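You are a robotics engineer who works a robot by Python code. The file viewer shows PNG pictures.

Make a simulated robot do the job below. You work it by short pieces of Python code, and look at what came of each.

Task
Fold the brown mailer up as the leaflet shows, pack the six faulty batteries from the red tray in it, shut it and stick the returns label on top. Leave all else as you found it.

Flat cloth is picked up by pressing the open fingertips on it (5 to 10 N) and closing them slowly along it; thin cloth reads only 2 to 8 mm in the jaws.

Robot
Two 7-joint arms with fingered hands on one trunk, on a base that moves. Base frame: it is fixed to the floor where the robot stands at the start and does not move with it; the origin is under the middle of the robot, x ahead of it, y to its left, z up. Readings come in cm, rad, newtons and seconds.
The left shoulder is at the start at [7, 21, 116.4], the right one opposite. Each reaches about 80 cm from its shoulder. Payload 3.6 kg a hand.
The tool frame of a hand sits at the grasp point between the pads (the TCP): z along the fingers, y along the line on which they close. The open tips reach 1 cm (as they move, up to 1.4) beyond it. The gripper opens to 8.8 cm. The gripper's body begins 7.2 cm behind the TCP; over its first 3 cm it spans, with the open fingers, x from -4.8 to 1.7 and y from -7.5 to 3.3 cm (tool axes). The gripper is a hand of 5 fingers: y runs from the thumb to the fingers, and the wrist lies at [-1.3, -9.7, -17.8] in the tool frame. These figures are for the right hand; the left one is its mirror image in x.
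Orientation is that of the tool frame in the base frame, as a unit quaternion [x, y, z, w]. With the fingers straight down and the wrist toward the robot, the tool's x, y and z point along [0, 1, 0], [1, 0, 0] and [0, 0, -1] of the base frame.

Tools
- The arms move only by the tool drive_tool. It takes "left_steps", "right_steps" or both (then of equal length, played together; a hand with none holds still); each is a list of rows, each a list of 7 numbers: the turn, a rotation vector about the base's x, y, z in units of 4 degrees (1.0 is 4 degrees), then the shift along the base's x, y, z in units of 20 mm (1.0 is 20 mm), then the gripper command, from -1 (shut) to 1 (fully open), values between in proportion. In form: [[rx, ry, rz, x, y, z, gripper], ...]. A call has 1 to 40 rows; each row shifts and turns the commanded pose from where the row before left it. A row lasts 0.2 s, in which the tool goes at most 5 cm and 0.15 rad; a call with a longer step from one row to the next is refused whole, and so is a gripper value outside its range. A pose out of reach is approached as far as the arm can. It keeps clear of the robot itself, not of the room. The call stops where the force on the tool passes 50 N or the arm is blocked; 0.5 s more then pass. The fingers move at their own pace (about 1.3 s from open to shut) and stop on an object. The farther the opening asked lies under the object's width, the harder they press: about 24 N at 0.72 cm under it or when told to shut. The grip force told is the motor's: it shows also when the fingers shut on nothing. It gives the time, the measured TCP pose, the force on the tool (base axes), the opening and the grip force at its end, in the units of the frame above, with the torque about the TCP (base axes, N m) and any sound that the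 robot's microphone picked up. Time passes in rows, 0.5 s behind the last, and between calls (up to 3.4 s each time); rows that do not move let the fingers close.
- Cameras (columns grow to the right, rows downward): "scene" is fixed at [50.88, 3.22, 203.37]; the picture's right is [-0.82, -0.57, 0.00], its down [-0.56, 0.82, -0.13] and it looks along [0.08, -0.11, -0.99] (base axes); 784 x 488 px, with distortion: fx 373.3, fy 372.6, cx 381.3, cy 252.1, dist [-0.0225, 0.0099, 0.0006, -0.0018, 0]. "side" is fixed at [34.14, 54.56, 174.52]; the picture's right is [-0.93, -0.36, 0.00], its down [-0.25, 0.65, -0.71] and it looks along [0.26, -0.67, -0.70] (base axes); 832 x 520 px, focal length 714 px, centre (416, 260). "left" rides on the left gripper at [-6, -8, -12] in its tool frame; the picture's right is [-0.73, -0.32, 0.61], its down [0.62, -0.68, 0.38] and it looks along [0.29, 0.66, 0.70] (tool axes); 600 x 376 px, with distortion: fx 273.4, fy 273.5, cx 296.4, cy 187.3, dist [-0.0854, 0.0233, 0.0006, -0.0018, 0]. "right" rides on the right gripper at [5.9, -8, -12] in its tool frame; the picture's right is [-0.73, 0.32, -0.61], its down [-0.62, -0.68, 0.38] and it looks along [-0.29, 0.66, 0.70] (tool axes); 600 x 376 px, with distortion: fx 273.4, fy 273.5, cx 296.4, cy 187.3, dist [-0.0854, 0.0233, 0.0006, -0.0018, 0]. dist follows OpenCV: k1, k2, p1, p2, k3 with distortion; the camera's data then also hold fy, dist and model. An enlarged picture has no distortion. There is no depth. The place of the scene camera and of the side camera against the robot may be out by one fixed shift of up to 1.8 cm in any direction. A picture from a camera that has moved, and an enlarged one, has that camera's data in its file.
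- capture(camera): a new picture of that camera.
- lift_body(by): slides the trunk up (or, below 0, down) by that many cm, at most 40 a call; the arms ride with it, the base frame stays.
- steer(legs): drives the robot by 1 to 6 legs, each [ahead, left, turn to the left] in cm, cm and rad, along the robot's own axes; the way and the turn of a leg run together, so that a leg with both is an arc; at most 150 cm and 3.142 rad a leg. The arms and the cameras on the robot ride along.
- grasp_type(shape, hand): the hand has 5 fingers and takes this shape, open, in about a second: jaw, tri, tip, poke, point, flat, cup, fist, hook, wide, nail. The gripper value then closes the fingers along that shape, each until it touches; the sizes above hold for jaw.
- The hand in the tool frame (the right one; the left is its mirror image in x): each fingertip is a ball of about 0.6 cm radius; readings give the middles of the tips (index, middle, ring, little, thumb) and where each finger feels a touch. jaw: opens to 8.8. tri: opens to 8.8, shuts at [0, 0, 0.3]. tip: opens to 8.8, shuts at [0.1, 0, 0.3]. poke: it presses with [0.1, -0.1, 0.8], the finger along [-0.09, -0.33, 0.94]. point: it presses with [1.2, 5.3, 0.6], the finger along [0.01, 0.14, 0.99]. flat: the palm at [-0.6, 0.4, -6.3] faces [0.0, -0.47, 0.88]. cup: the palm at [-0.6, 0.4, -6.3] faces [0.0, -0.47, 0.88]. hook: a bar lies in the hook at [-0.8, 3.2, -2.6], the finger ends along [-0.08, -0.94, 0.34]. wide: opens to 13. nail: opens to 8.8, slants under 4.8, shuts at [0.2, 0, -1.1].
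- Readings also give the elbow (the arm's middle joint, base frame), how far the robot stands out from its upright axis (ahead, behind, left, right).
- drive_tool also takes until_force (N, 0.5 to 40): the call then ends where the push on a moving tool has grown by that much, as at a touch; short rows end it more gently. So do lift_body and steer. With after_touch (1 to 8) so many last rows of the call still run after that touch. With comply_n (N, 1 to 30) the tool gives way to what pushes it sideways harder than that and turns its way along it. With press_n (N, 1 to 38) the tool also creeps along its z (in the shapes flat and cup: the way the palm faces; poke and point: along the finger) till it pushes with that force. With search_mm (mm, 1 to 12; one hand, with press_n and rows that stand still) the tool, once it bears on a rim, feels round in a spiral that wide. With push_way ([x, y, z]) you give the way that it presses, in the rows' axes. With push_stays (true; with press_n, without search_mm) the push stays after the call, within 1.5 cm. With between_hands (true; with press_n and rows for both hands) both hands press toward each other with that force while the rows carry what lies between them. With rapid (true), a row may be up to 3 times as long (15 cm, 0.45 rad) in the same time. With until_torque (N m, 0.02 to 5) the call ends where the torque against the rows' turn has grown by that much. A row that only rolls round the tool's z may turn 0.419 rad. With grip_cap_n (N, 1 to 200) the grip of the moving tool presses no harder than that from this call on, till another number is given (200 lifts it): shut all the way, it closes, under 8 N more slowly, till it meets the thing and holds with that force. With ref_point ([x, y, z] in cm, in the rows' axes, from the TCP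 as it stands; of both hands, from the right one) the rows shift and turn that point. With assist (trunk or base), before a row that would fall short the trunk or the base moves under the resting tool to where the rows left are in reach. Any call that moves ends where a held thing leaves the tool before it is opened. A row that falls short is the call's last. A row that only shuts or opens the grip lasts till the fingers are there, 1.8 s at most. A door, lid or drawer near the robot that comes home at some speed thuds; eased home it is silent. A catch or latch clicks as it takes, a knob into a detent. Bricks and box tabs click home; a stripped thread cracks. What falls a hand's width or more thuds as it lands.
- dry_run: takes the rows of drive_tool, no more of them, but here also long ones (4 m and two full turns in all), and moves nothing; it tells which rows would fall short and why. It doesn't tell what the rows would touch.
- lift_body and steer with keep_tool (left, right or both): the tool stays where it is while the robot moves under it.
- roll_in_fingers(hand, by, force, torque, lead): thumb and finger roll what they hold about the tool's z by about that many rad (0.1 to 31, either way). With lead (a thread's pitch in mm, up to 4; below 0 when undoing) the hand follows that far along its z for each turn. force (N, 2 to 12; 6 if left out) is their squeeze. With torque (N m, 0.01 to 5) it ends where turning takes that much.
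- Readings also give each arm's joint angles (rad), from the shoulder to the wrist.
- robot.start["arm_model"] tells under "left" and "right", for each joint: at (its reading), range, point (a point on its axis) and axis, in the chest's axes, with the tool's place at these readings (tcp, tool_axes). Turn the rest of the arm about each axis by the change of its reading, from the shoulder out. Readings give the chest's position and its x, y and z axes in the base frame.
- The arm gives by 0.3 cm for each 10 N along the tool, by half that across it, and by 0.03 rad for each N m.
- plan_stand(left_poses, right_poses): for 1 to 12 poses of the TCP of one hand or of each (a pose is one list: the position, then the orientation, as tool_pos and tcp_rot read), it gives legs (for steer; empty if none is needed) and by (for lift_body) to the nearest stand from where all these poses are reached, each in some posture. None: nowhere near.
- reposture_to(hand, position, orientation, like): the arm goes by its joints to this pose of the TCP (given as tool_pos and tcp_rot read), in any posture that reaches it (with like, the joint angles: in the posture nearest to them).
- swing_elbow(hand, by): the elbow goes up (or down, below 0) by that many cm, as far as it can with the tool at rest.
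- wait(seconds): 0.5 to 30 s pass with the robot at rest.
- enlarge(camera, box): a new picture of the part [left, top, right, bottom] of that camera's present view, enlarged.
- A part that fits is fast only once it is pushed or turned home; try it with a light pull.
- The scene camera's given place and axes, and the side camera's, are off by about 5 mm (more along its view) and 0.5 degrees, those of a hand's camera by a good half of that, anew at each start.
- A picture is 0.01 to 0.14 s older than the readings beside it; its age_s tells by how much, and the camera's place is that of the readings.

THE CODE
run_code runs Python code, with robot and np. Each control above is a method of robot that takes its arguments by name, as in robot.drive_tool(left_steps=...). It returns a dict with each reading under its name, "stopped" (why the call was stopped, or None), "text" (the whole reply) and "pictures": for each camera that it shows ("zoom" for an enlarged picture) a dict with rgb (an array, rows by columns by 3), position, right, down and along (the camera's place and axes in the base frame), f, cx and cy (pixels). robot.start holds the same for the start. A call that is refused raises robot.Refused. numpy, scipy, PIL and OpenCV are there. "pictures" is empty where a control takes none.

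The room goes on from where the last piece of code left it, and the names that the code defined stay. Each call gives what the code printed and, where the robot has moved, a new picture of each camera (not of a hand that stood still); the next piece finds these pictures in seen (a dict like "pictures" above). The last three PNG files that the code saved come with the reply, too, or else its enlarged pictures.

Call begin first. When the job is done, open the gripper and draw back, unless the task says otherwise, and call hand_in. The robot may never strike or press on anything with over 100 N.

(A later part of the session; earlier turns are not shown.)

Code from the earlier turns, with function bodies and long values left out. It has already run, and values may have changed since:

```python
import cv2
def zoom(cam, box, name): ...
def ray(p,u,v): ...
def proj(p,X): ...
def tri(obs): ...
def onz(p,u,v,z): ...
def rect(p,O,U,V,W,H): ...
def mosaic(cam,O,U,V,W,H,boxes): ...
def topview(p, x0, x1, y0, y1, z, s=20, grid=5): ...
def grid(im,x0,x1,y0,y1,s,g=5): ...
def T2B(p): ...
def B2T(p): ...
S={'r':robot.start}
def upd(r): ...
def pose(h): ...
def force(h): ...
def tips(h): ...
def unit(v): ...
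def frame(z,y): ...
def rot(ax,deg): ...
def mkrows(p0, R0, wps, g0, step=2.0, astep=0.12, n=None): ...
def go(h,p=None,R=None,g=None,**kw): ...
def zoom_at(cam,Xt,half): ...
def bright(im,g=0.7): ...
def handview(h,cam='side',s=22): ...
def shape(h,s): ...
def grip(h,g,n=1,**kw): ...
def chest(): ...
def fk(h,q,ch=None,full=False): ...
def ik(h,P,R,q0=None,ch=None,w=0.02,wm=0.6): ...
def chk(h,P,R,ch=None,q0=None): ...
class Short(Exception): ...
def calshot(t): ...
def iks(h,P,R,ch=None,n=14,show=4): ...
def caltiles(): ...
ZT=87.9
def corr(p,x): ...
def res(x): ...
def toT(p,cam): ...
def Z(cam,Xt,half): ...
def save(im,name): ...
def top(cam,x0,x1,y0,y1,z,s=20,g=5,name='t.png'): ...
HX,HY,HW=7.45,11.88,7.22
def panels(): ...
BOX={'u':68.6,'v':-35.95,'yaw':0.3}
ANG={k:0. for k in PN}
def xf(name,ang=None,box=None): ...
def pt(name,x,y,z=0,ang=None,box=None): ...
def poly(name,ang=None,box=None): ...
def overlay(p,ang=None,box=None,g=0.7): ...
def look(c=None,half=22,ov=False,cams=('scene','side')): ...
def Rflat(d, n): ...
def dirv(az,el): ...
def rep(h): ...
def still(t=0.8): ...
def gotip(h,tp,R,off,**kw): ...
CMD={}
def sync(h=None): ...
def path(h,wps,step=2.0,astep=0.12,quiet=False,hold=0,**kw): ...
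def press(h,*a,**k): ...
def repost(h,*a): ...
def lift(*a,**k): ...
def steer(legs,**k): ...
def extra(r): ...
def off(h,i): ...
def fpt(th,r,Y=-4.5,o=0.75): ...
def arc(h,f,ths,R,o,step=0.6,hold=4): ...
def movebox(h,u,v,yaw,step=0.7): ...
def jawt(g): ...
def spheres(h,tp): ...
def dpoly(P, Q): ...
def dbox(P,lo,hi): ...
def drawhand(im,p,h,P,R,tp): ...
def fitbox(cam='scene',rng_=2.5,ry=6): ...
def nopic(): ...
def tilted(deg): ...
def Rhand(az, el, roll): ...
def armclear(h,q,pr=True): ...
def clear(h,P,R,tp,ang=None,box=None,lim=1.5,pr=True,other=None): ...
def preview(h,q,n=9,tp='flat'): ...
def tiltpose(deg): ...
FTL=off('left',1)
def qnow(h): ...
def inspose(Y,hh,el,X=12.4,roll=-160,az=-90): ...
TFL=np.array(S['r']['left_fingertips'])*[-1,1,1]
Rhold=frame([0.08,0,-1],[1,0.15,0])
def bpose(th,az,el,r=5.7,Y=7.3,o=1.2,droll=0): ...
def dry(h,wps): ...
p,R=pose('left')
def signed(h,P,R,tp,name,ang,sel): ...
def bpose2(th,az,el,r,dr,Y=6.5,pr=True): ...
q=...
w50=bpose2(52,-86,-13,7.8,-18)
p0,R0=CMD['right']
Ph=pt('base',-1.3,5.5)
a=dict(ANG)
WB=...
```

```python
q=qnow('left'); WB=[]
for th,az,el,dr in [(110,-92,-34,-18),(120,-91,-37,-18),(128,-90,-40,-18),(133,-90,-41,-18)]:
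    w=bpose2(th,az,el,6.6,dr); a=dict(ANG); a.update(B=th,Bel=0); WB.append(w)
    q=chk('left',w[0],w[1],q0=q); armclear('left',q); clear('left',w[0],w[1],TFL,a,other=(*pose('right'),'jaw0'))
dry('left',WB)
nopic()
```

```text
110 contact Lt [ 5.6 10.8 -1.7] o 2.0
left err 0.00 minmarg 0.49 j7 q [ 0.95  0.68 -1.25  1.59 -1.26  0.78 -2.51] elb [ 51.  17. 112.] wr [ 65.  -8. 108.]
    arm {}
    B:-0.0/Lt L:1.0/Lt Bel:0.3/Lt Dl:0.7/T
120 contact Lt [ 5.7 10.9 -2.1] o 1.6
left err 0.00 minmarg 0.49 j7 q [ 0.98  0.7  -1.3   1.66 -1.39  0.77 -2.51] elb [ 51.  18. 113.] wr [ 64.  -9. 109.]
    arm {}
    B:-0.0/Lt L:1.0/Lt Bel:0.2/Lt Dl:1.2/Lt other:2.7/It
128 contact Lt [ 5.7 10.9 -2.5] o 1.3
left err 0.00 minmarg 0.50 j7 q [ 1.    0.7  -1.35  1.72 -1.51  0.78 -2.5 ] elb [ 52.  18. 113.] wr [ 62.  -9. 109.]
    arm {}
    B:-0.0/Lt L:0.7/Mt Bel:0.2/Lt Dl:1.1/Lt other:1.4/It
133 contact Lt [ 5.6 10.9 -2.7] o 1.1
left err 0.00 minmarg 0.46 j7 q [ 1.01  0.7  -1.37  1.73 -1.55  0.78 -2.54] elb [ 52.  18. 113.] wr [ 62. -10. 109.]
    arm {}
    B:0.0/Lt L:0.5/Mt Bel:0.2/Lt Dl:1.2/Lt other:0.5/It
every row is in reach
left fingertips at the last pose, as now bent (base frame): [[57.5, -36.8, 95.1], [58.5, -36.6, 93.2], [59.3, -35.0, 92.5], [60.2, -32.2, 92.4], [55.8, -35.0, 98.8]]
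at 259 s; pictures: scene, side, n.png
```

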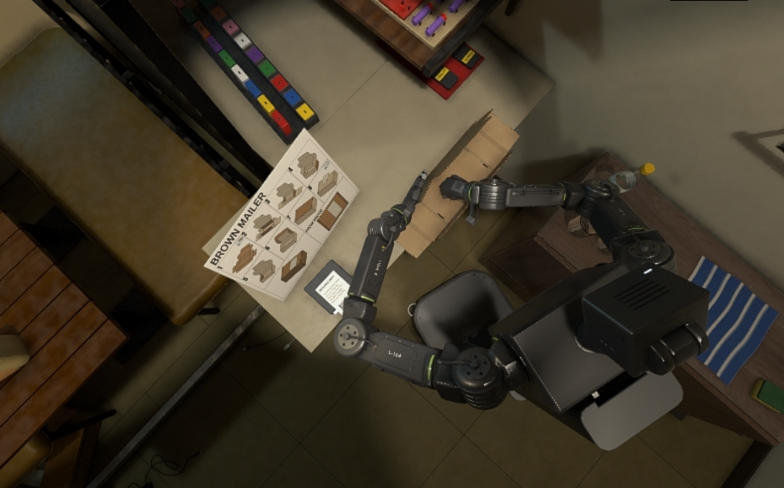

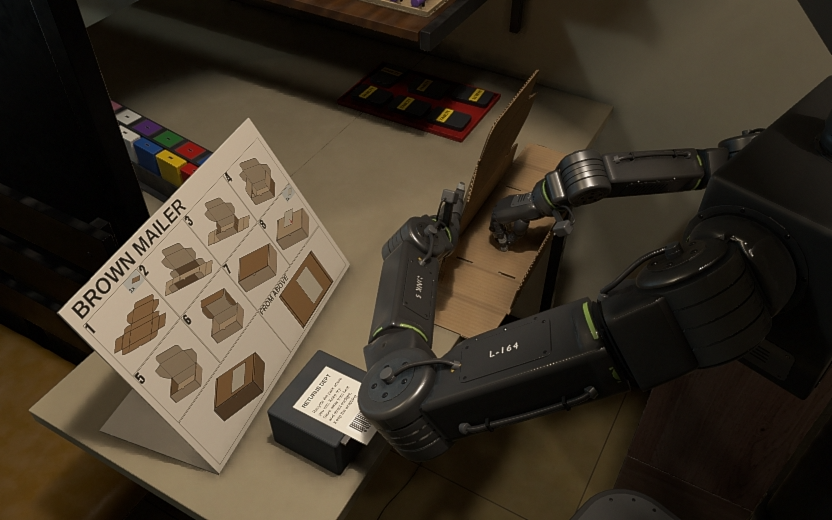

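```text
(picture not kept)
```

```python
WB=[bpose2(th,az,el,6.6,-18,Y=5.3,pr=False) for th,az,el in [(108,-92,-34),(118,-91,-37),(126,-90,-40),(132,-90,-41)]]
path('left',WB[:1],step=0.6,astep=0.05,hold=3)
path('left',WB[1:2],step=0.4,astep=0.05,hold=3)
path('left',WB[2:3],step=0.4,astep=0.05,hold=3); rep('right')
ANG.update(B=120,Bel=0,L=-3)
look(c=[60,-32,100],half=22,ov=True)
```

```text
L [ 59.46 -25.66  98.42] F [ 2.6 -0.3 -0.5]  mean [1.93 1.03 0.99]  touch LT gap 0.0 q [ 1.   0.7 -1.3  1.5 -1.2  0.8 -2.5] elb [ 52.  16. 112.]
L [ 57.89 -25.07  97.18] F [ 4.6 -0.8  2.2]  mean [ 4.21 -0.18  2.01]  touch RLT gap 0.0 q [ 1.   0.7 -1.3  1.6 -1.4  0.8 -2.5] elb [ 52.  16. 113.]
L [ 56.89 -24.81  96.17] F [ 4.2 -1.   4.1]  mean [ 6.01 -0.76  3.43]  touch IMRL gap 0.0 q [ 1.   0.7 -1.4  1.7 -1.5  0.7 -2.5] elb [ 52.  16. 114.]
R [ 57.87 -29.76  89.33] F [ 0.6  0.8 20.7]  mean [ 1.24  2.13 20.99]  gap 0.02 q [ 0.6  0.6 -1.1  1.9  0.3 -1.1  0.7] elb [ 25. -52. 104.]
at 266 s; pictures: scene, left, side, scene_z.png, side_z.png
```

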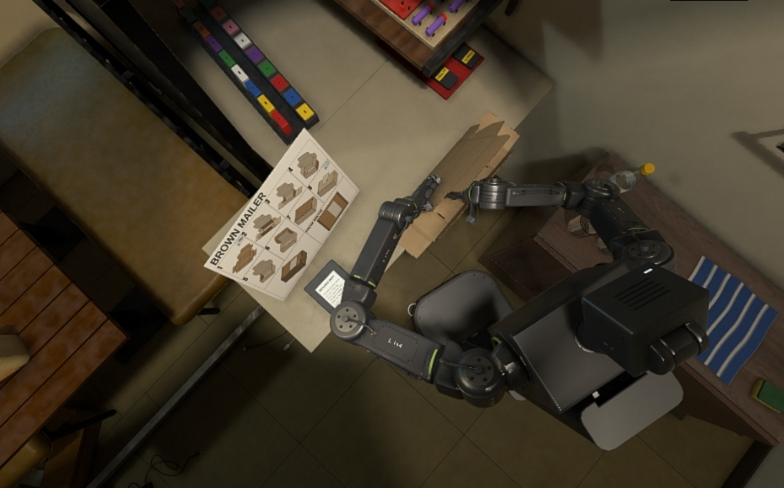

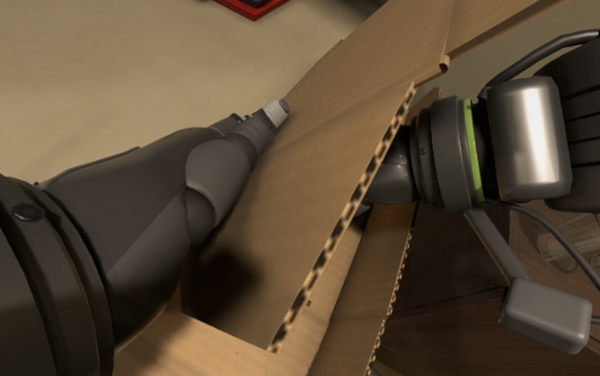

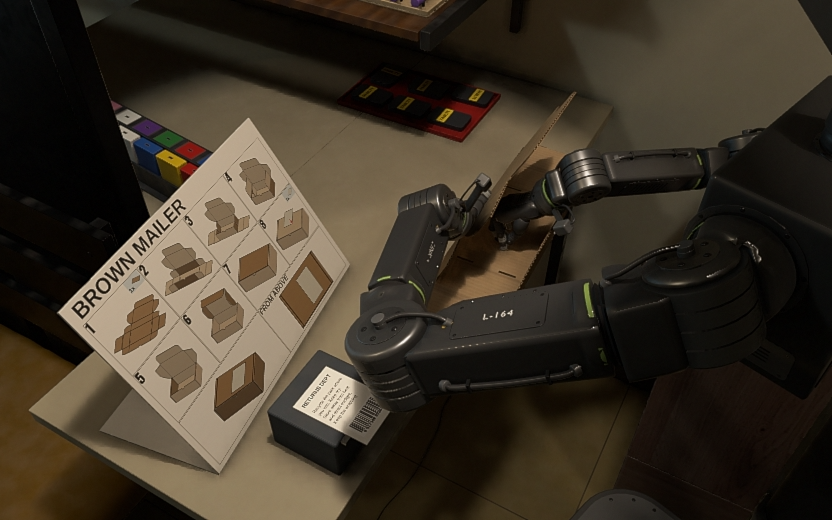

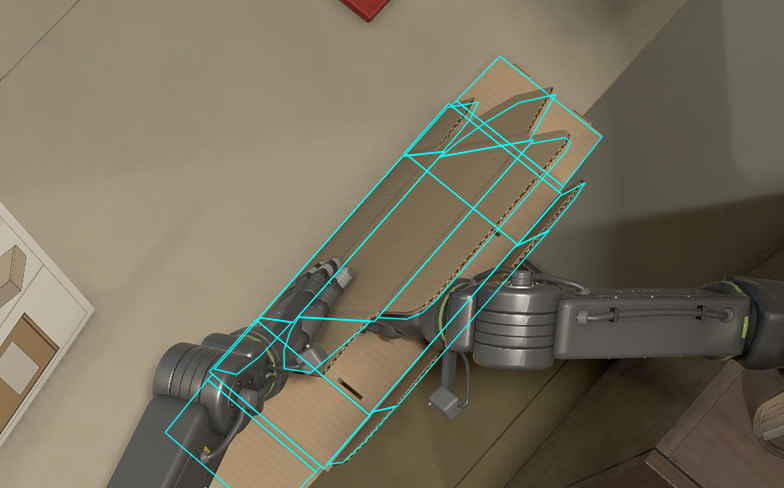

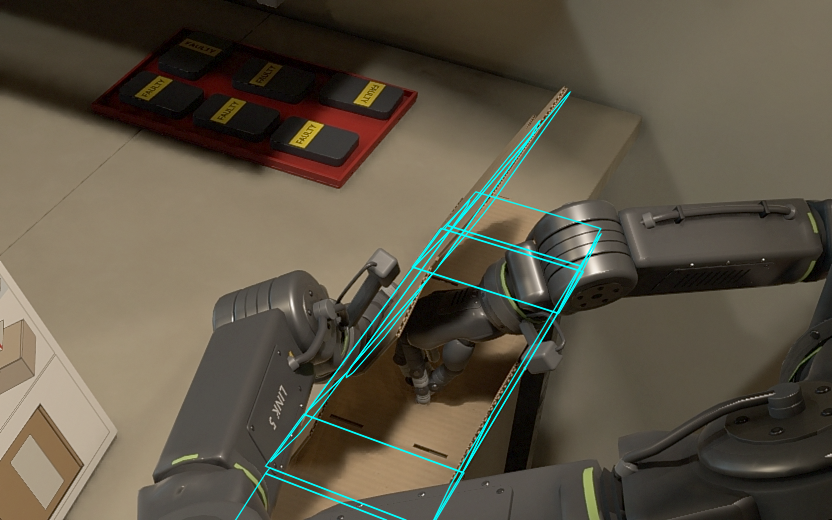

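```python
wb=[bpose2(th,az,el,6.8,-18,Y=5.3,pr=False) for th,az,el in [(108,-92,-34),(90,-90,-30),(72,-88,-26)]]
path('left',wb,step=0.8,hold=2)
fitbox()
ANG.update(B=84,Bel=0,L=0)
look(c=[64,-35,100],half=22,ov=True)
```

```text
L [ 66.67 -27.24  99.88] F [-0.8  0.6  0.1]  mean [ 0.17  0.1  -0.09]  gap 0.0 q [ 0.9  0.5 -1.1  1.3 -0.9  0.7 -2.3] elb [ 51.  14. 110.]
box [ 58.82 -35.21   1.72] slots [0.89 0.91 0.87 0.92]
at 270 s; pictures: scene, left, side, scene_z.png, side_z.png
```

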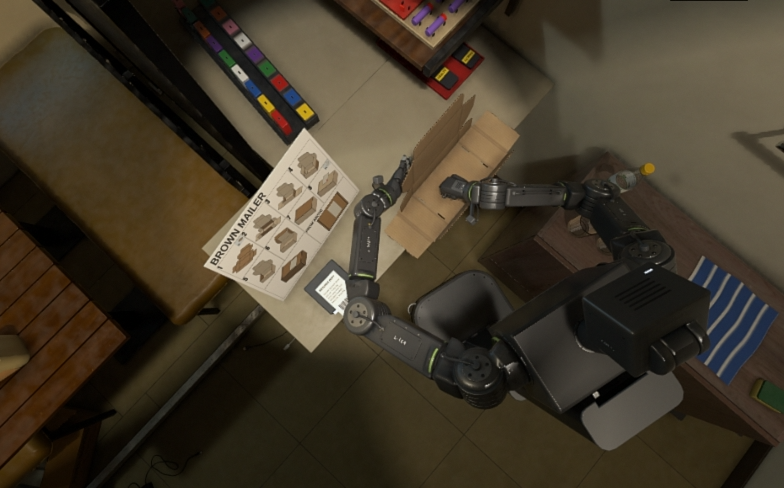

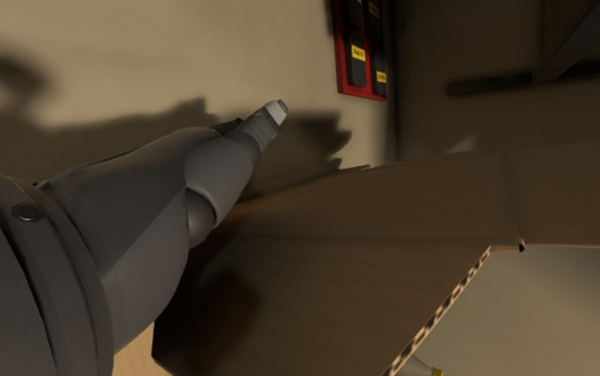

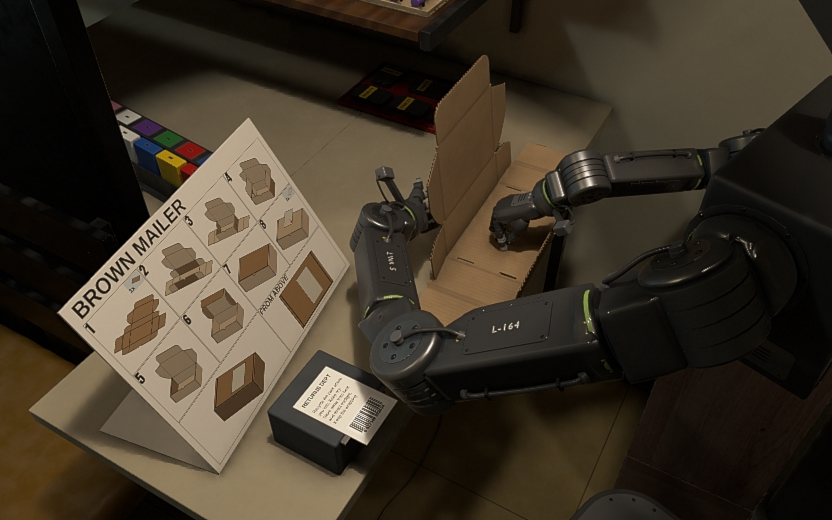

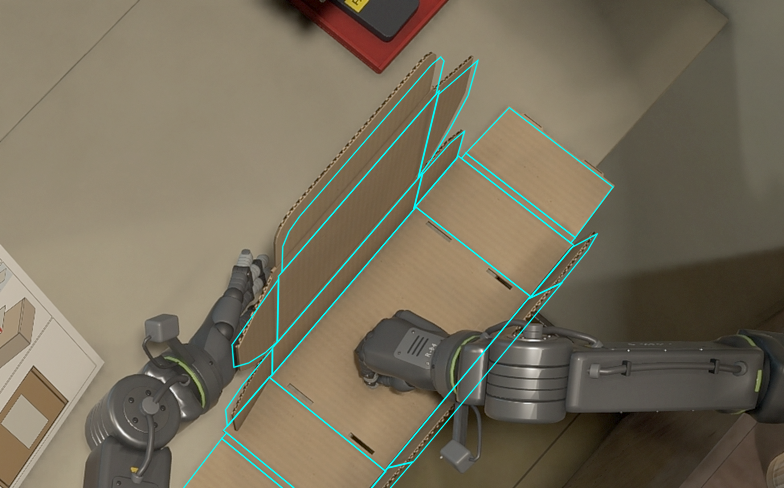

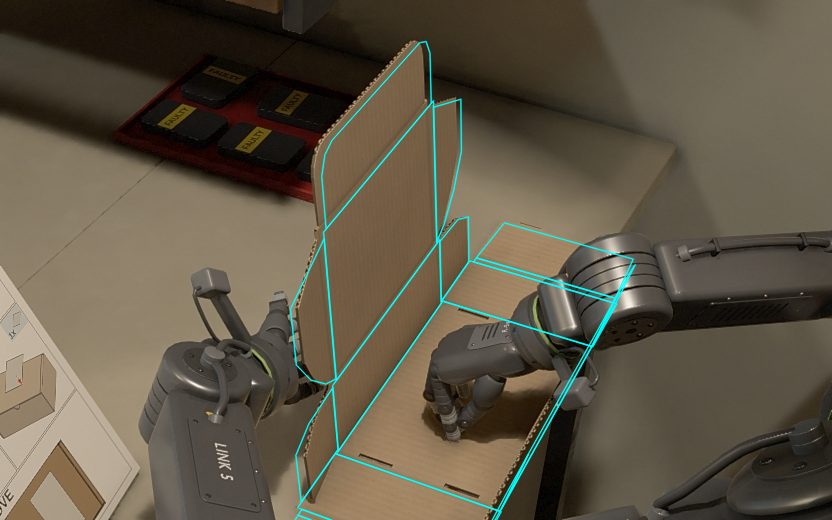

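```python
def marks(p,name,angs,seg,g=0.7,im=None):
    im=bright(p['rgb'],g).copy() if im is None else im
    for i,t in enumerate(angs):
        a=dict(ANG); a[name]=t
        q=proj(p,np.array([pt(seg[0],*seg[1],0,a),pt(seg[0],*seg[2],0,a)]))
        col=[(0,255,255),(255,255,0),(255,80,255),(80,255,80),(255,255,255)][i%5]
        for s in np.linspace(0,1,14): cv2.circle(im,tuple(np.round((q[0]+(q[1]-q[0])*s)*8).astype(int)),8,col,-1,cv2.LINE_AA,3)
        cv2.putText(im,str(t),(8+45*i,20+(22 if name[0]=='B' else 0)),0,0.6,col,2)
    return im
def wallpic(cam='scene'):
    p=Z(cam,pt('base',0,-11,6),9)
    im=marks(p,'F',[75,80,85,90,95],('F',(-HX-HW,-3),(-HX-HW,-11.4)))
    return marks(p,'B',[75,80,85,90,95],('Ber',(HX+7,-11.8),(HX+6.7,-16)),im=im)
i1=wallpic(); still(25); i2=wallpic()
save(np.hstack([i1,i2]),'w.png')
```

```text
at 295 s; pictures: scene, side, w.png
```

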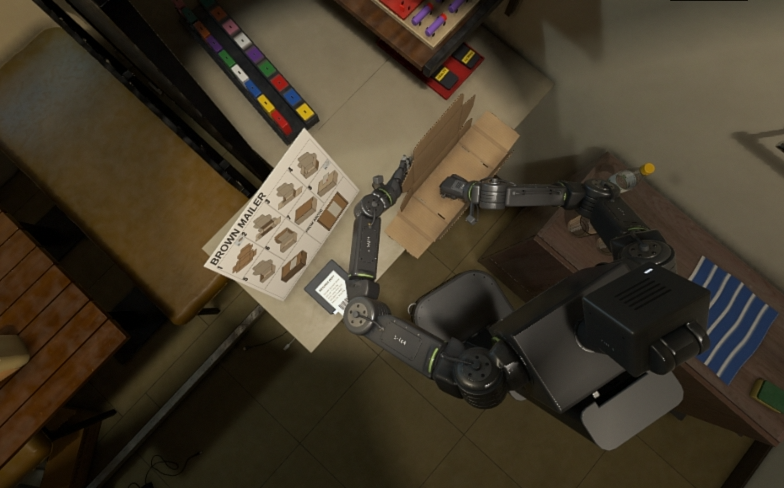

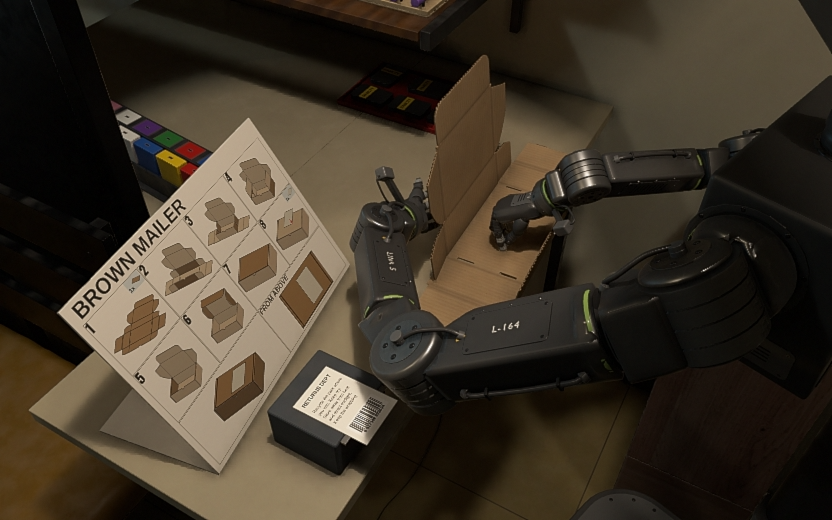

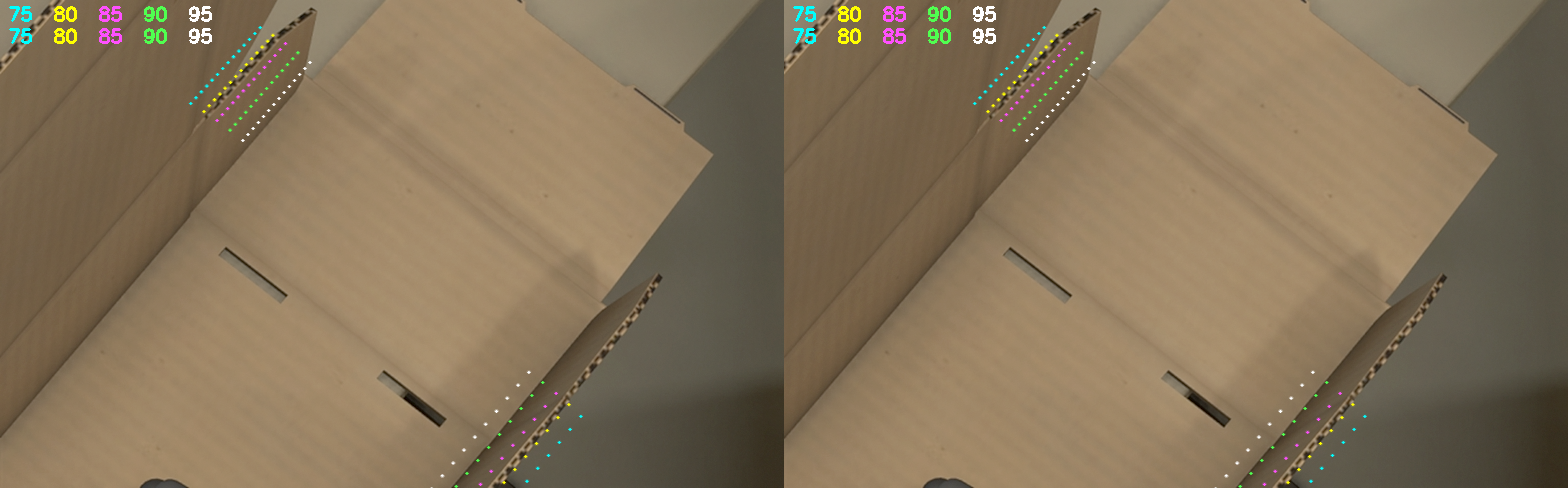

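```python
ANG.update(B=81.5,F=80.5,Bel=8)
a=dict(ANG); a.update(B=127,Bel=0)
JT=np.array(S['r']['right_fingertips']); print(JT)
for lean,X in [(5,-1.0),(15,-1.3),(22,-1.0),(22,-1.6),(28,-0.8)]:
    R=rot([0,0,1],BOX['yaw'])@frame([np.sin(np.radians(lean)),0,-np.cos(np.radians(lean))],[1,0,0])
    P=pt('base',X,5.5,0.1+0.6)-R@[0,0,0.3]
    print(lean,X,end=''); clear('right',P,R,JT,a,lim=3)
nopic()
```

```text
[[ 0.52  0.05  0.29]
 [-0.99  0.14  0.11]
 [-2.35  0.19 -0.02]
 [-3.63  0.38 -0.96]
 [-0.11  0.27  0.12]]
5 -1.0    table:0.2/It base:-0.0/It F:2.7/flange B:1.0/M L:-0.6/I T:0.2/wrist
15 -1.3    table:0.2/It base:-0.0/It F:0.9/palm B:2.1/M L:0.5/I
22 -1.0    table:0.2/It base:-0.0/It F:-0.1/palm B:2.2/M L:1.0/I
22 -1.6    table:0.2/It base:-0.0/It F:-0.3/palm B:2.7/M L:1.5/I
28 -0.8    table:0.3/It base:-0.0/It F:-1.1/palm B:2.3/M L:1.6/I
at 295 s; pictures: n.png
```

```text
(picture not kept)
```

```python
sync('right'); p0,R0=CMD['right']
go('right',p0+[0,0,1.6])
R=rot([0,0,1],BOX['yaw'])@frame([np.sin(np.radians(20)),0,-np.cos(np.radians(20))],[1,0,0])
P=pt('base',-1.2,5.5,0.7)-R@[0,0,0.3]
go('right',P+[0,0,1],R,astep=0.06)
go('right',P-[0,0,1],step=0.2,until_force=4)
press('right',22,rows=6)
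fitbox()
WB=[bpose2(th,az,el,6.6,-18,Y=5.3,pr=False) for th,az,el in [(90,-90,-30),(108,-92,-34),(118,-91,-37),(126,-90,-40),(130,-90,-41),(134,-90,-41)]]
path('left',WB[:3],step=0.6,astep=0.05,hold=3)
path('left',WB[3:4],step=0.4,astep=0.05,hold=3); rep('right')
def backpic(angs):
    p=Z('scene',pt('base',2,-13,6),8)
    return marks(p,'B',angs,('Ber',(HX+7,-11.8),(HX+6.7,-16)))
fitbox(); i1=backpic([110,115,120,125,130])
save(i1,'w.png')
```

```text
R [ 57.68 -29.85  89.81] F [-0.5 -0.7 -0.3]   gap 0.02 q [ 0.6  0.6 -1.   1.9  0.3 -1.2  0.7] elb [ 25. -52. 105.]
R [ 57.32 -29.94  89.17] F [-0.3  1.   3.1]   gap 0.02 q [ 0.4  0.6 -1.   2.  -0.1 -1.   0.9] elb [ 20. -50. 102.]
STOPPED: stopped in row 3 (right hand): the force on the tool changed by as much as was asked; the commanded pose now l
R [ 57.29 -29.97  89.2 ] F [ 1.1 -0.5  1.5]   gap 0.02 q [ 0.4  0.6 -1.   2.  -0.1 -1.   0.9] elb [ 20. -51. 102.]
R [ 57.16 -29.79  89.04] F [-0.5 -1.2 21.3]  mean [ 0.54 -1.05 17.37]  touch M gap 0.02 q [ 0.4  0.6 -1.   2.  -0.1 -1.   0.9] elb [ 20. -50. 102.]
box [ 58.79 -35.23   1.75] slots [0.89 0.93 0.89 0.91]
L [ 57.27 -25.27  97.25] F [3.6 0.1 1.5]  mean [ 4.01 -0.34  1.04]  touch LT gap 0.0 q [ 1.   0.7 -1.3  1.7 -1.4  0.7 -2.5] elb [ 51.  17. 113.]
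L [ 56.46 -25.02  96.18] F [ 5.7 -1.2  3.1]  mean [ 5.82 -1.51  3.28]  touch MRL gap 0.0 q [ 1.   0.7 -1.4  1.7 -1.5  0.7 -2.4] elb [ 52.  16. 113.]
R [ 57.23 -29.81  89.22] F [ 1.2 -0.8 20.8]  mean [ 0.51 -2.09 22.61]  touch M gap 0.02 q [ 0.4  0.6 -1.   2.  -0.1 -1.   0.9] elb [ 20. -51. 102.]
box [ 58.8  -35.24   1.92] slots [0.  0.9 0.  0. ]
at 308 s; pictures: scene, right, left, side, w.png
```

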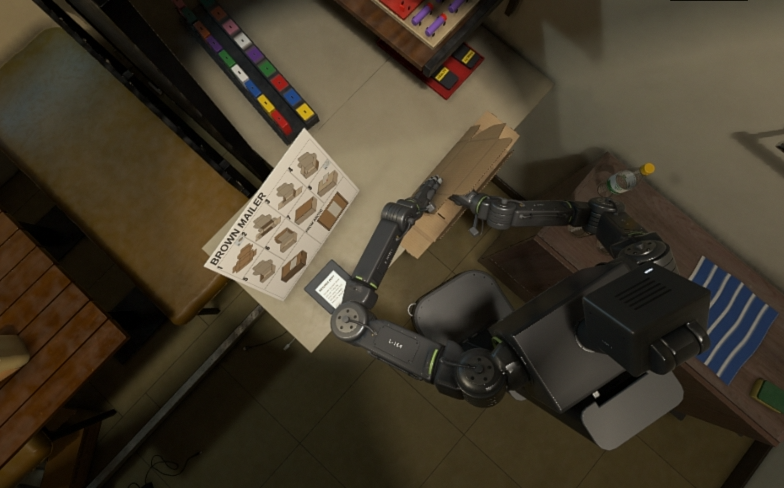

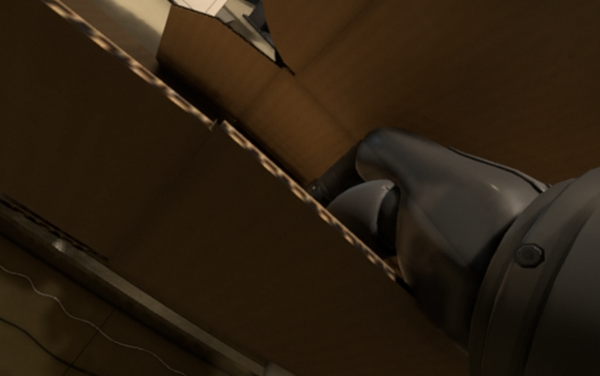

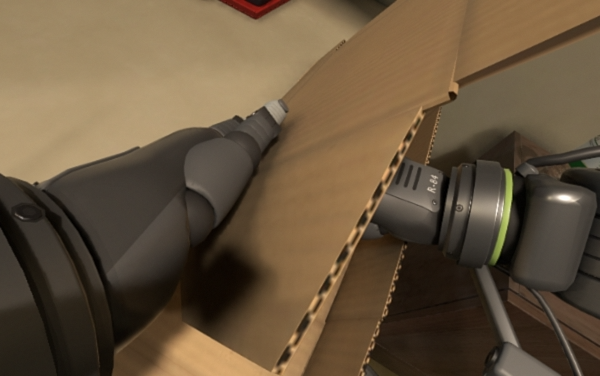

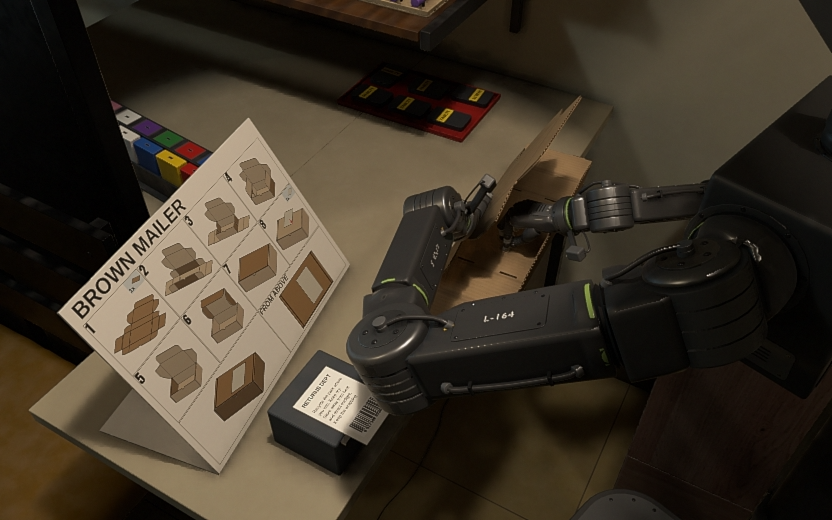

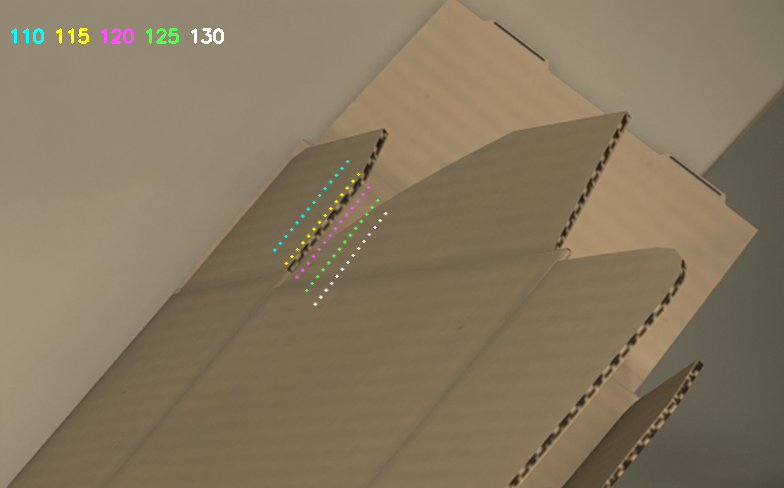

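```python
path('left',WB[4:5],step=0.3,astep=0.05,hold=3); i1=backpic([110,115,120,125,130])
path('left',WB[5:6],step=0.3,astep=0.05,hold=3); rep('right'); i2=backpic([110,115,120,125,130])
p,R=pose('left')
for t in S['r']['left_touch']:
    if t is not None: print((p+R@np.array(t)-[BOX['u'],BOX['v'],ZT]).round(1))
save(np.hstack([i1,i2]),'w.png')
```

```text
L [ 55.68 -24.69  95.42] F [ 2.7 -0.4  2.3]  mean [2.79 0.01 1.89]  touch MRL gap 0.0 q [ 1.   0.7 -1.4  1.7 -1.6  0.8 -2.5] elb [ 52.  17. 113.]
L [ 55.3  -24.43  94.76] F [ 2.9 -1.7  1.6]  mean [ 2.48 -0.41  2.23]  touch MR gap 0.0 q [ 1.   0.7 -1.4  1.7 -1.6  0.7 -2.5] elb [ 52.  17. 113.]
R [ 57.13 -29.88  89.15] F [ 0.3 -0.8 21.5]  mean [ 0.56 -1.84 21.61]  touch M gap 0.02 q [ 0.4  0.6 -1.   2.  -0.1 -1.   0.9] elb [ 20. -50. 102.]
[3.4 5.4 5. ]
[3.9 7.2 4.3]
at 312 s; pictures: scene, left, side, w.png
```

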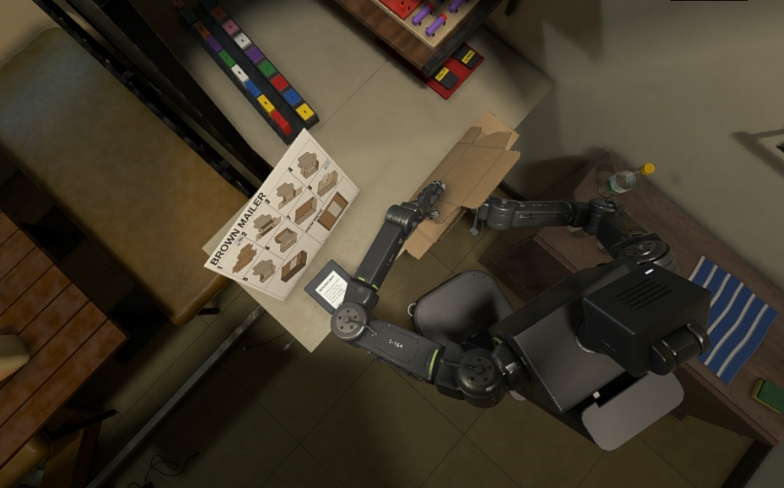

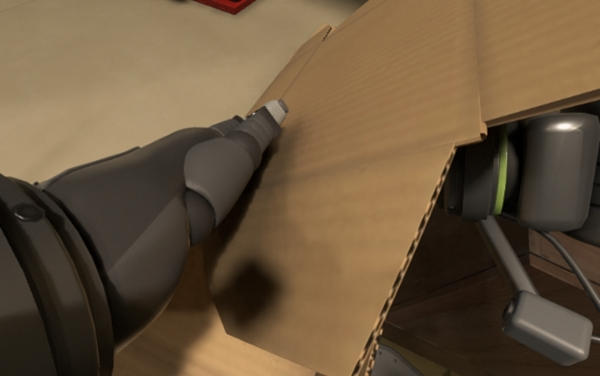

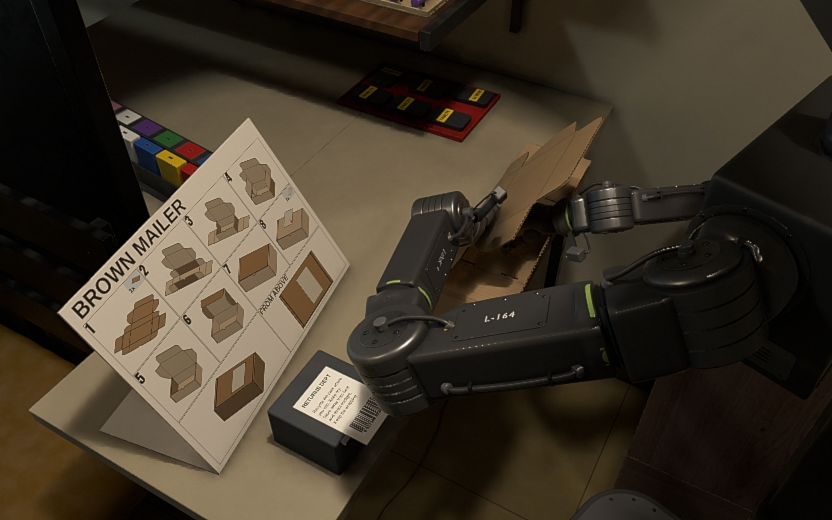

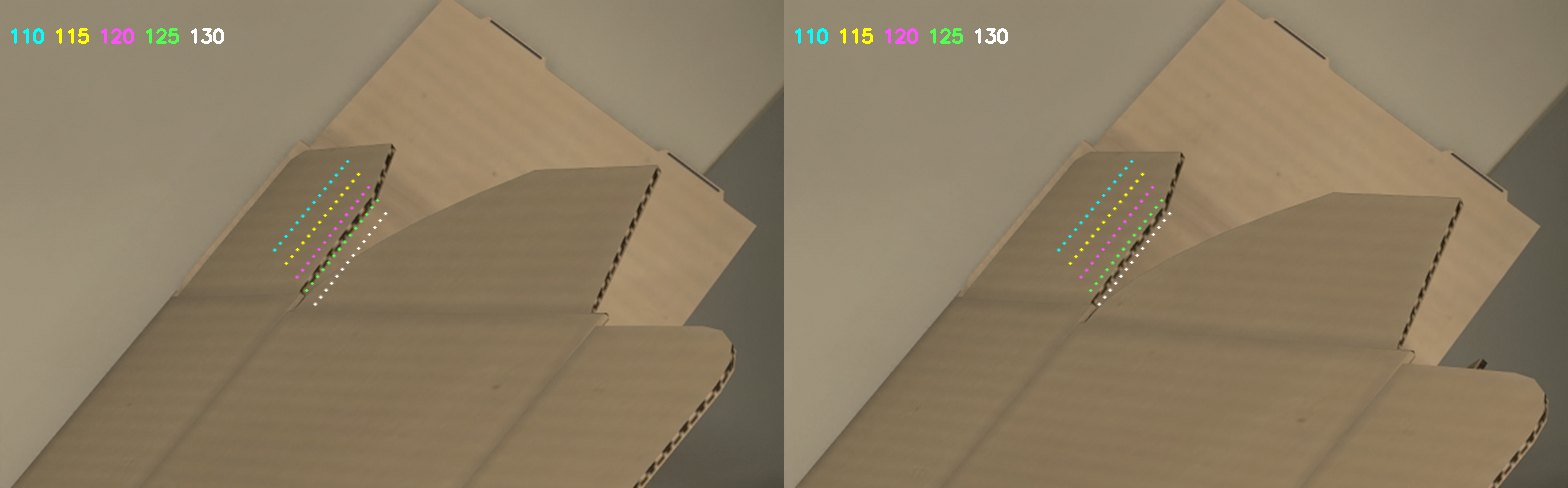

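```python
wb=[bpose2(th,az,el,6.8,-18,Y=5.3,pr=False) for th,az,el in [(120,-91,-37),(108,-92,-34),(90,-90,-30),(76,-88,-26)]]
path('left',wb,step=0.8,hold=2)
fitbox()
ANG.update(B=90)
save(wallpic(),'w.png')
look(c=[64,-35,100],half=22,ov=True,cams=['side'])
```

```text
L [ 65.24 -27.18 100.  ] F [-0.2 -0.   0.4]  mean [ 0.12 -0.08 -0.15]  gap 0.0 q [ 0.9  0.6 -1.1  1.4 -1.   0.7 -2.3] elb [ 50.  15. 110.]
box [ 58.58 -35.2    2.23] slots [0.91 0.94 0.71 0.6 ]
at 317 s; pictures: scene, left, side, w.png, side_z.png
```

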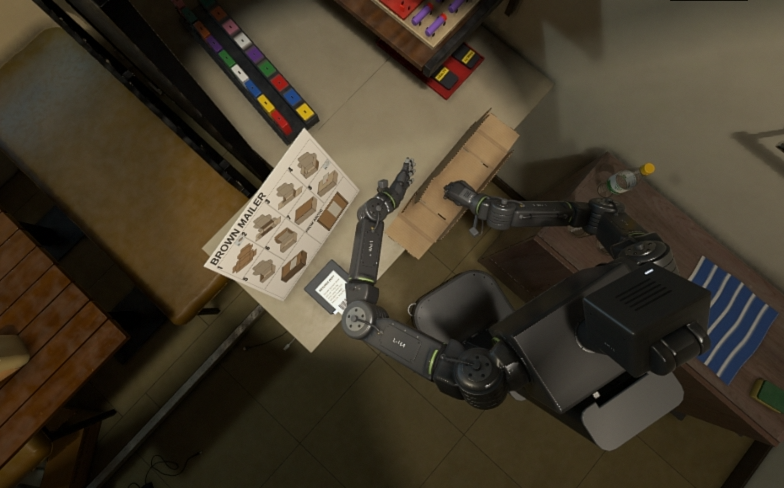

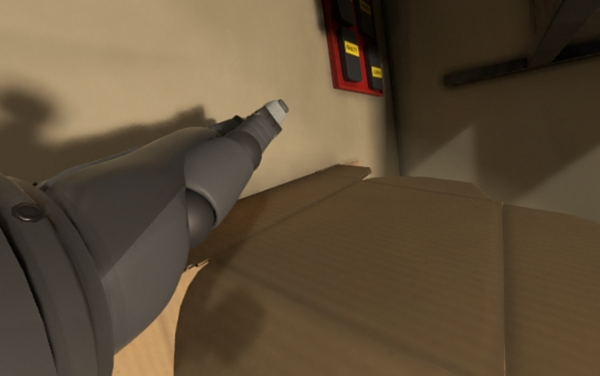

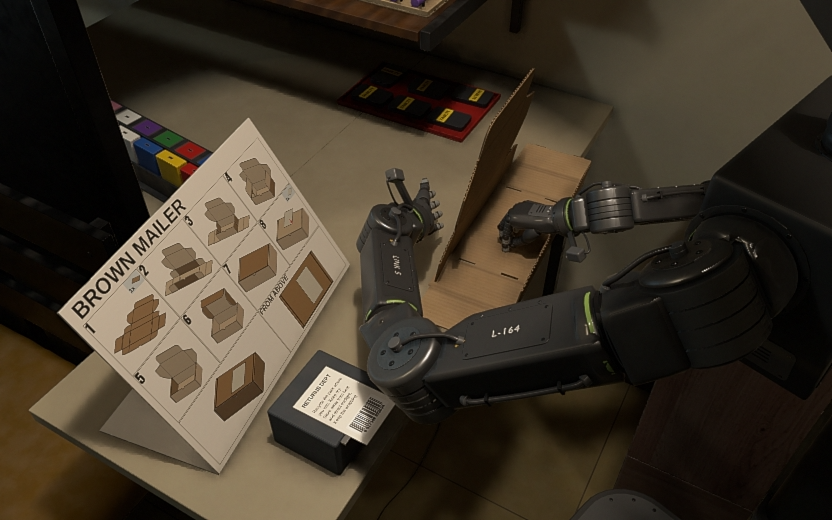

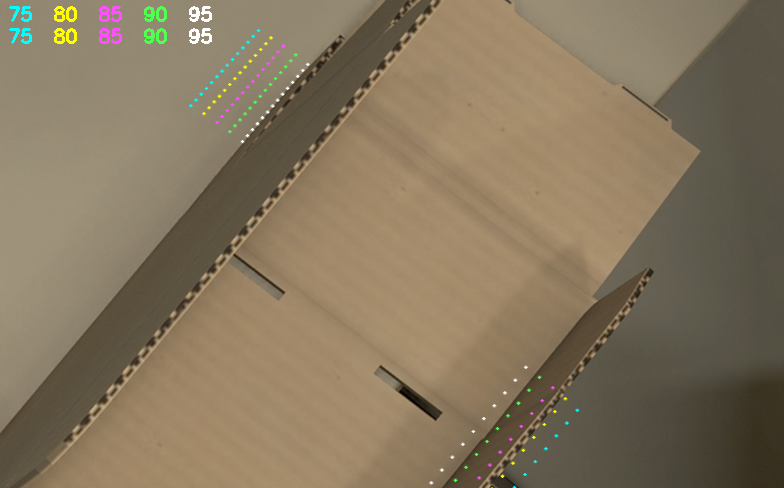

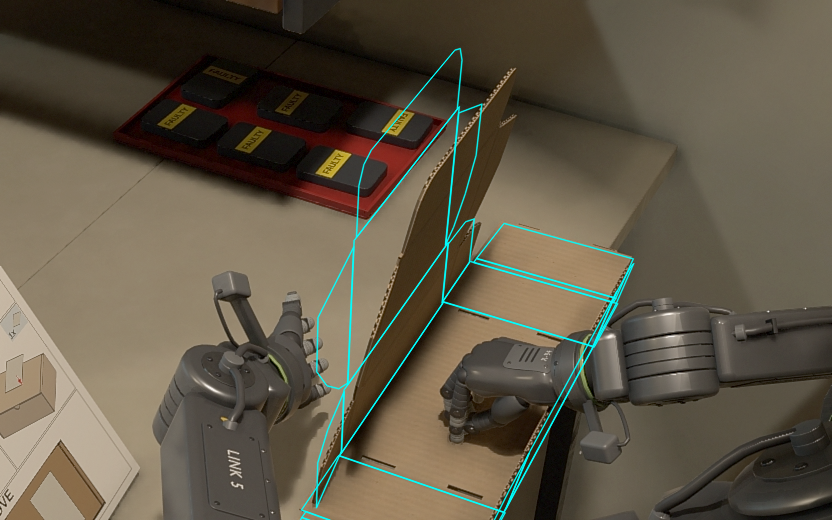

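```python
path('left',[inspose(20,16,-30,X=10,roll=-130,az=-85),inspose(32,22,-25,X=5,roll=-130,az=-70)],step=2.5)
go('left',[62,12,120],Rhand(-40,-25,-130),step=3)
ANG.update(B=95,L=5,T=-2,F=81)
look(c=[60,-35,100],half=19,ov=True)
```

```text
L [ 58.38  -2.25 116.66] F [-0.9  0.6  0.1]   gap 0.0 q [ 0.7  1.7 -1.   2.2 -0.3  0.5 -2.4] elb [ 35.  36. 129.]
L [ 62.06  12.14 119.49] F [-0.1 -0.2  0.4]   gap 0.0 q [ 1.   2.1 -1.3  2.2  0.1  0.4 -2.6] elb [ 24.  37. 134.]
at 324 s; pictures: scene, left, side, scene_z.png, side_z.png
```

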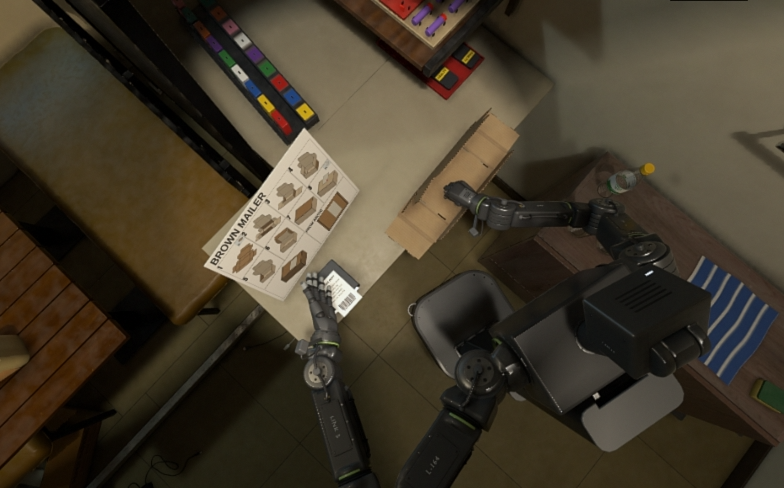

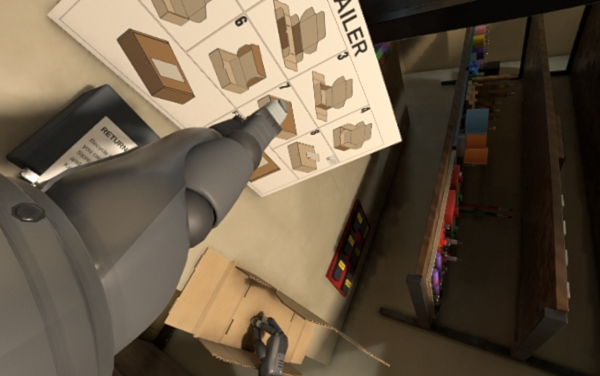

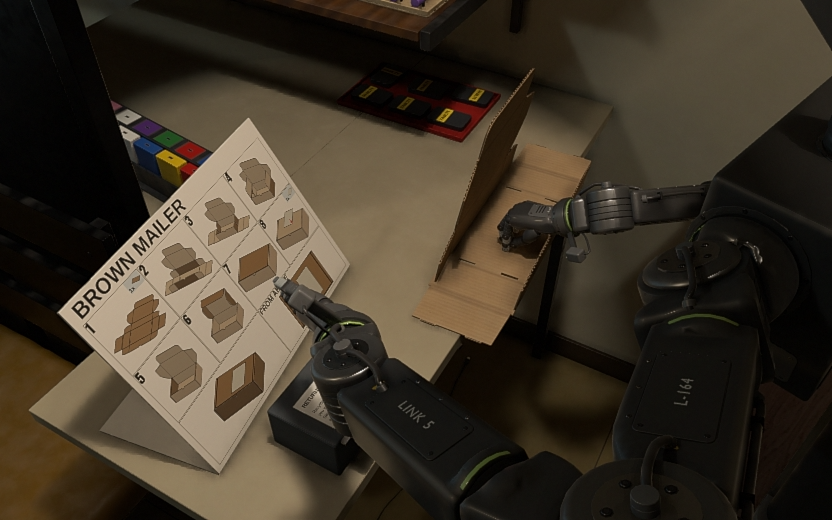

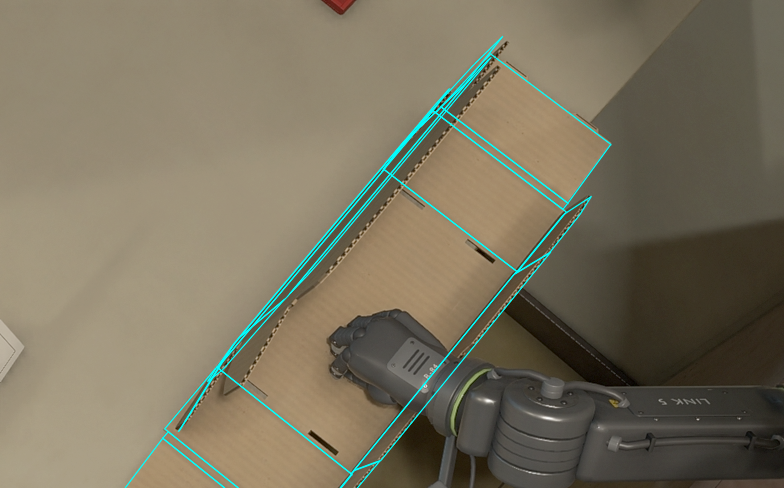

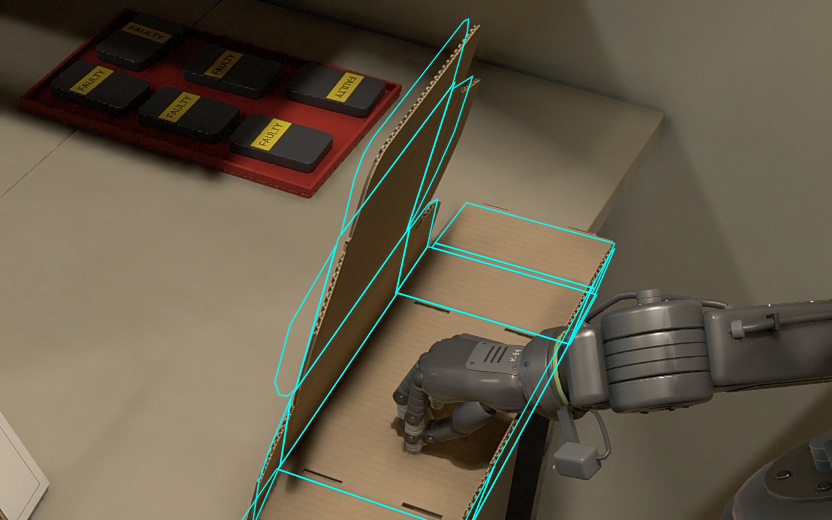

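```python
ANG.update(B=95,L=7,T=-2,Dl=18,Bel=3)
def tpose(B,L,T,el,az=-40,Y=5,o=0.75,r=4.0):
    a=dict(ANG); a.update(B=B,L=L,T=T)
    R=Rhand(az,el,0); return (pt('T',HX+HW+14.5+r,Y,o,a)-R@FTL,R,None),a
q=qnow('left')
w0,a=tpose(95,7,-2,-15,o=5)
qs=iks('left',w0[0],w0[1],show=3)
FTL=np.array([0.9,8.4,-1.1])
for B,L,T,el in [(95,7,-2,-15),(75,-3,-5,-25),(58,-10,-7,-40)]:
    w,a=tpose(B,L,T,el); q=chk('left',w[0],w[1],q0=qs[0]); armclear('left',q); clear('left',w[0],w[1],'flat',a,other=(*pose('right'),'jaw0'))
preview('left',qs[0])
```

```text
left c 0.1368 marg 0.00 [ 2.05  0.1  -2.3   2.42  0.29 -1.41  2.38] elb [ 53.  -0. 139.] wr [ 39. -15. 118.]
left c 0.1393 marg 0.00 [ 0.13  0.02 -0.78  2.42 -0.29 -1.41  0.31] elb [31.  4. 96.] wr [ 38. -15. 118.]
left c 0.1596 marg 0.00 [ 2.06  0.1  -2.3   2.42 -2.85  1.41 -0.76] elb [ 53.  -0. 139.] wr [ 38. -15. 118.]
left err 0.01 minmarg 0.16 j4 q [ 2.09  0.22 -2.32  2.35  0.27 -1.25  2.3 ] elb [ 53.   4. 140.] wr [ 43. -14. 119.]
    arm {}
    T:-0.4/Rt
left err 0.00 minmarg 0.30 j3 q [ 2.05  0.44 -2.27  1.98  0.55 -0.74  1.81] elb [ 54.  10. 138.] wr [ 56. -15. 123.]
    arm {}
    T:-0.5/Rt
left err 0.00 minmarg 0.51 j3 q [ 1.83  0.42 -2.06  1.47  1.3  -0.68  0.88] elb [ 56.   9. 132.] wr [ 67. -17. 124.]
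    arm {}
    T:-0.2/Rt
  tcp [ 62.  12. 120.] wr [ 50.  28. 123.] elb [ 24.  37. 134.] disp (15.5, 'Lt') disp 23.9
  tcp [ 66.   7. 117.] wr [ 52.  21. 120.] elb [ 30.  37. 129.] disp (12.9, 'Mt') disp 19.1
  tcp [ 68.  -0. 114.] wr [ 54.  14. 118.] elb [ 36.  36. 126.] disp (13.2, 'Tt') disp 17.3
  tcp [ 68.  -8. 112.] wr [ 54.   6. 118.] elb [ 43.  32. 124.] Dl (4.6, 'Mt') disp 17.4
  tcp [ 64. -15. 110.] wr [ 53.  -1. 119.] elb [ 49.  27. 125.] L (1.3, 'Mt') disp 19.8
  tcp [ 59. -21. 108.] wr [ 49.  -7. 119.] elb [ 53.  21. 127.] T (0.5, 'Lt') disp 22.5
  tcp [ 55. -24. 107.] wr [ 46. -11. 120.] elb [ 55.  14. 131.] T (2.4, 'Lt') disp 25.7
  tcp [ 52. -26. 106.] wr [ 42. -14. 119.] elb [ 55.   7. 135.] T (3.8, 'Lt') disp 29.0
  tcp [ 51. -27. 107.] wr [ 39. -15. 118.] elb [ 53.  -0. 139.] T (4.0, 'Rt') table 29.7
at 324 s; pictures: none, as the robot has not moved
```

```python
def lpose(B,L,el,az=-58,Y=5,o=0.8,r=12.5):
    a=dict(ANG); a.update(B=B,L=L)
    R=Rhand(az,el,0); return (pt('L',HX+HW+r,Y,o,a)-R@FTL,R,None),a
Rs=Rhand(-50,-30,0); Ps=np.array([60,-8,110])-Rs@FTL
qs=iks('left',Ps,Rs,show=3)
q=qs[0]; preview('left',q)
for B,L,el,o in [(95,7,-28,4),(95,7,-28,.8),(75,0,-33,.8),(58,-6,-42,.8)]:
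    w,a=lpose(B,L,el,o=o); q=chk('left',w[0],w[1],q0=q); armclear('left',q); clear('left',w[0],w[1],'flat',a,other=(*pose('right'),'jaw0'))
```

```text
Traceback (most recent call last):
  File "code60", line 7, in <module>
    q=qs[0]; preview('left',q)
      ~~^^^
IndexError: list index out of range
at 324 s; pictures: none, as the robot has not moved
```

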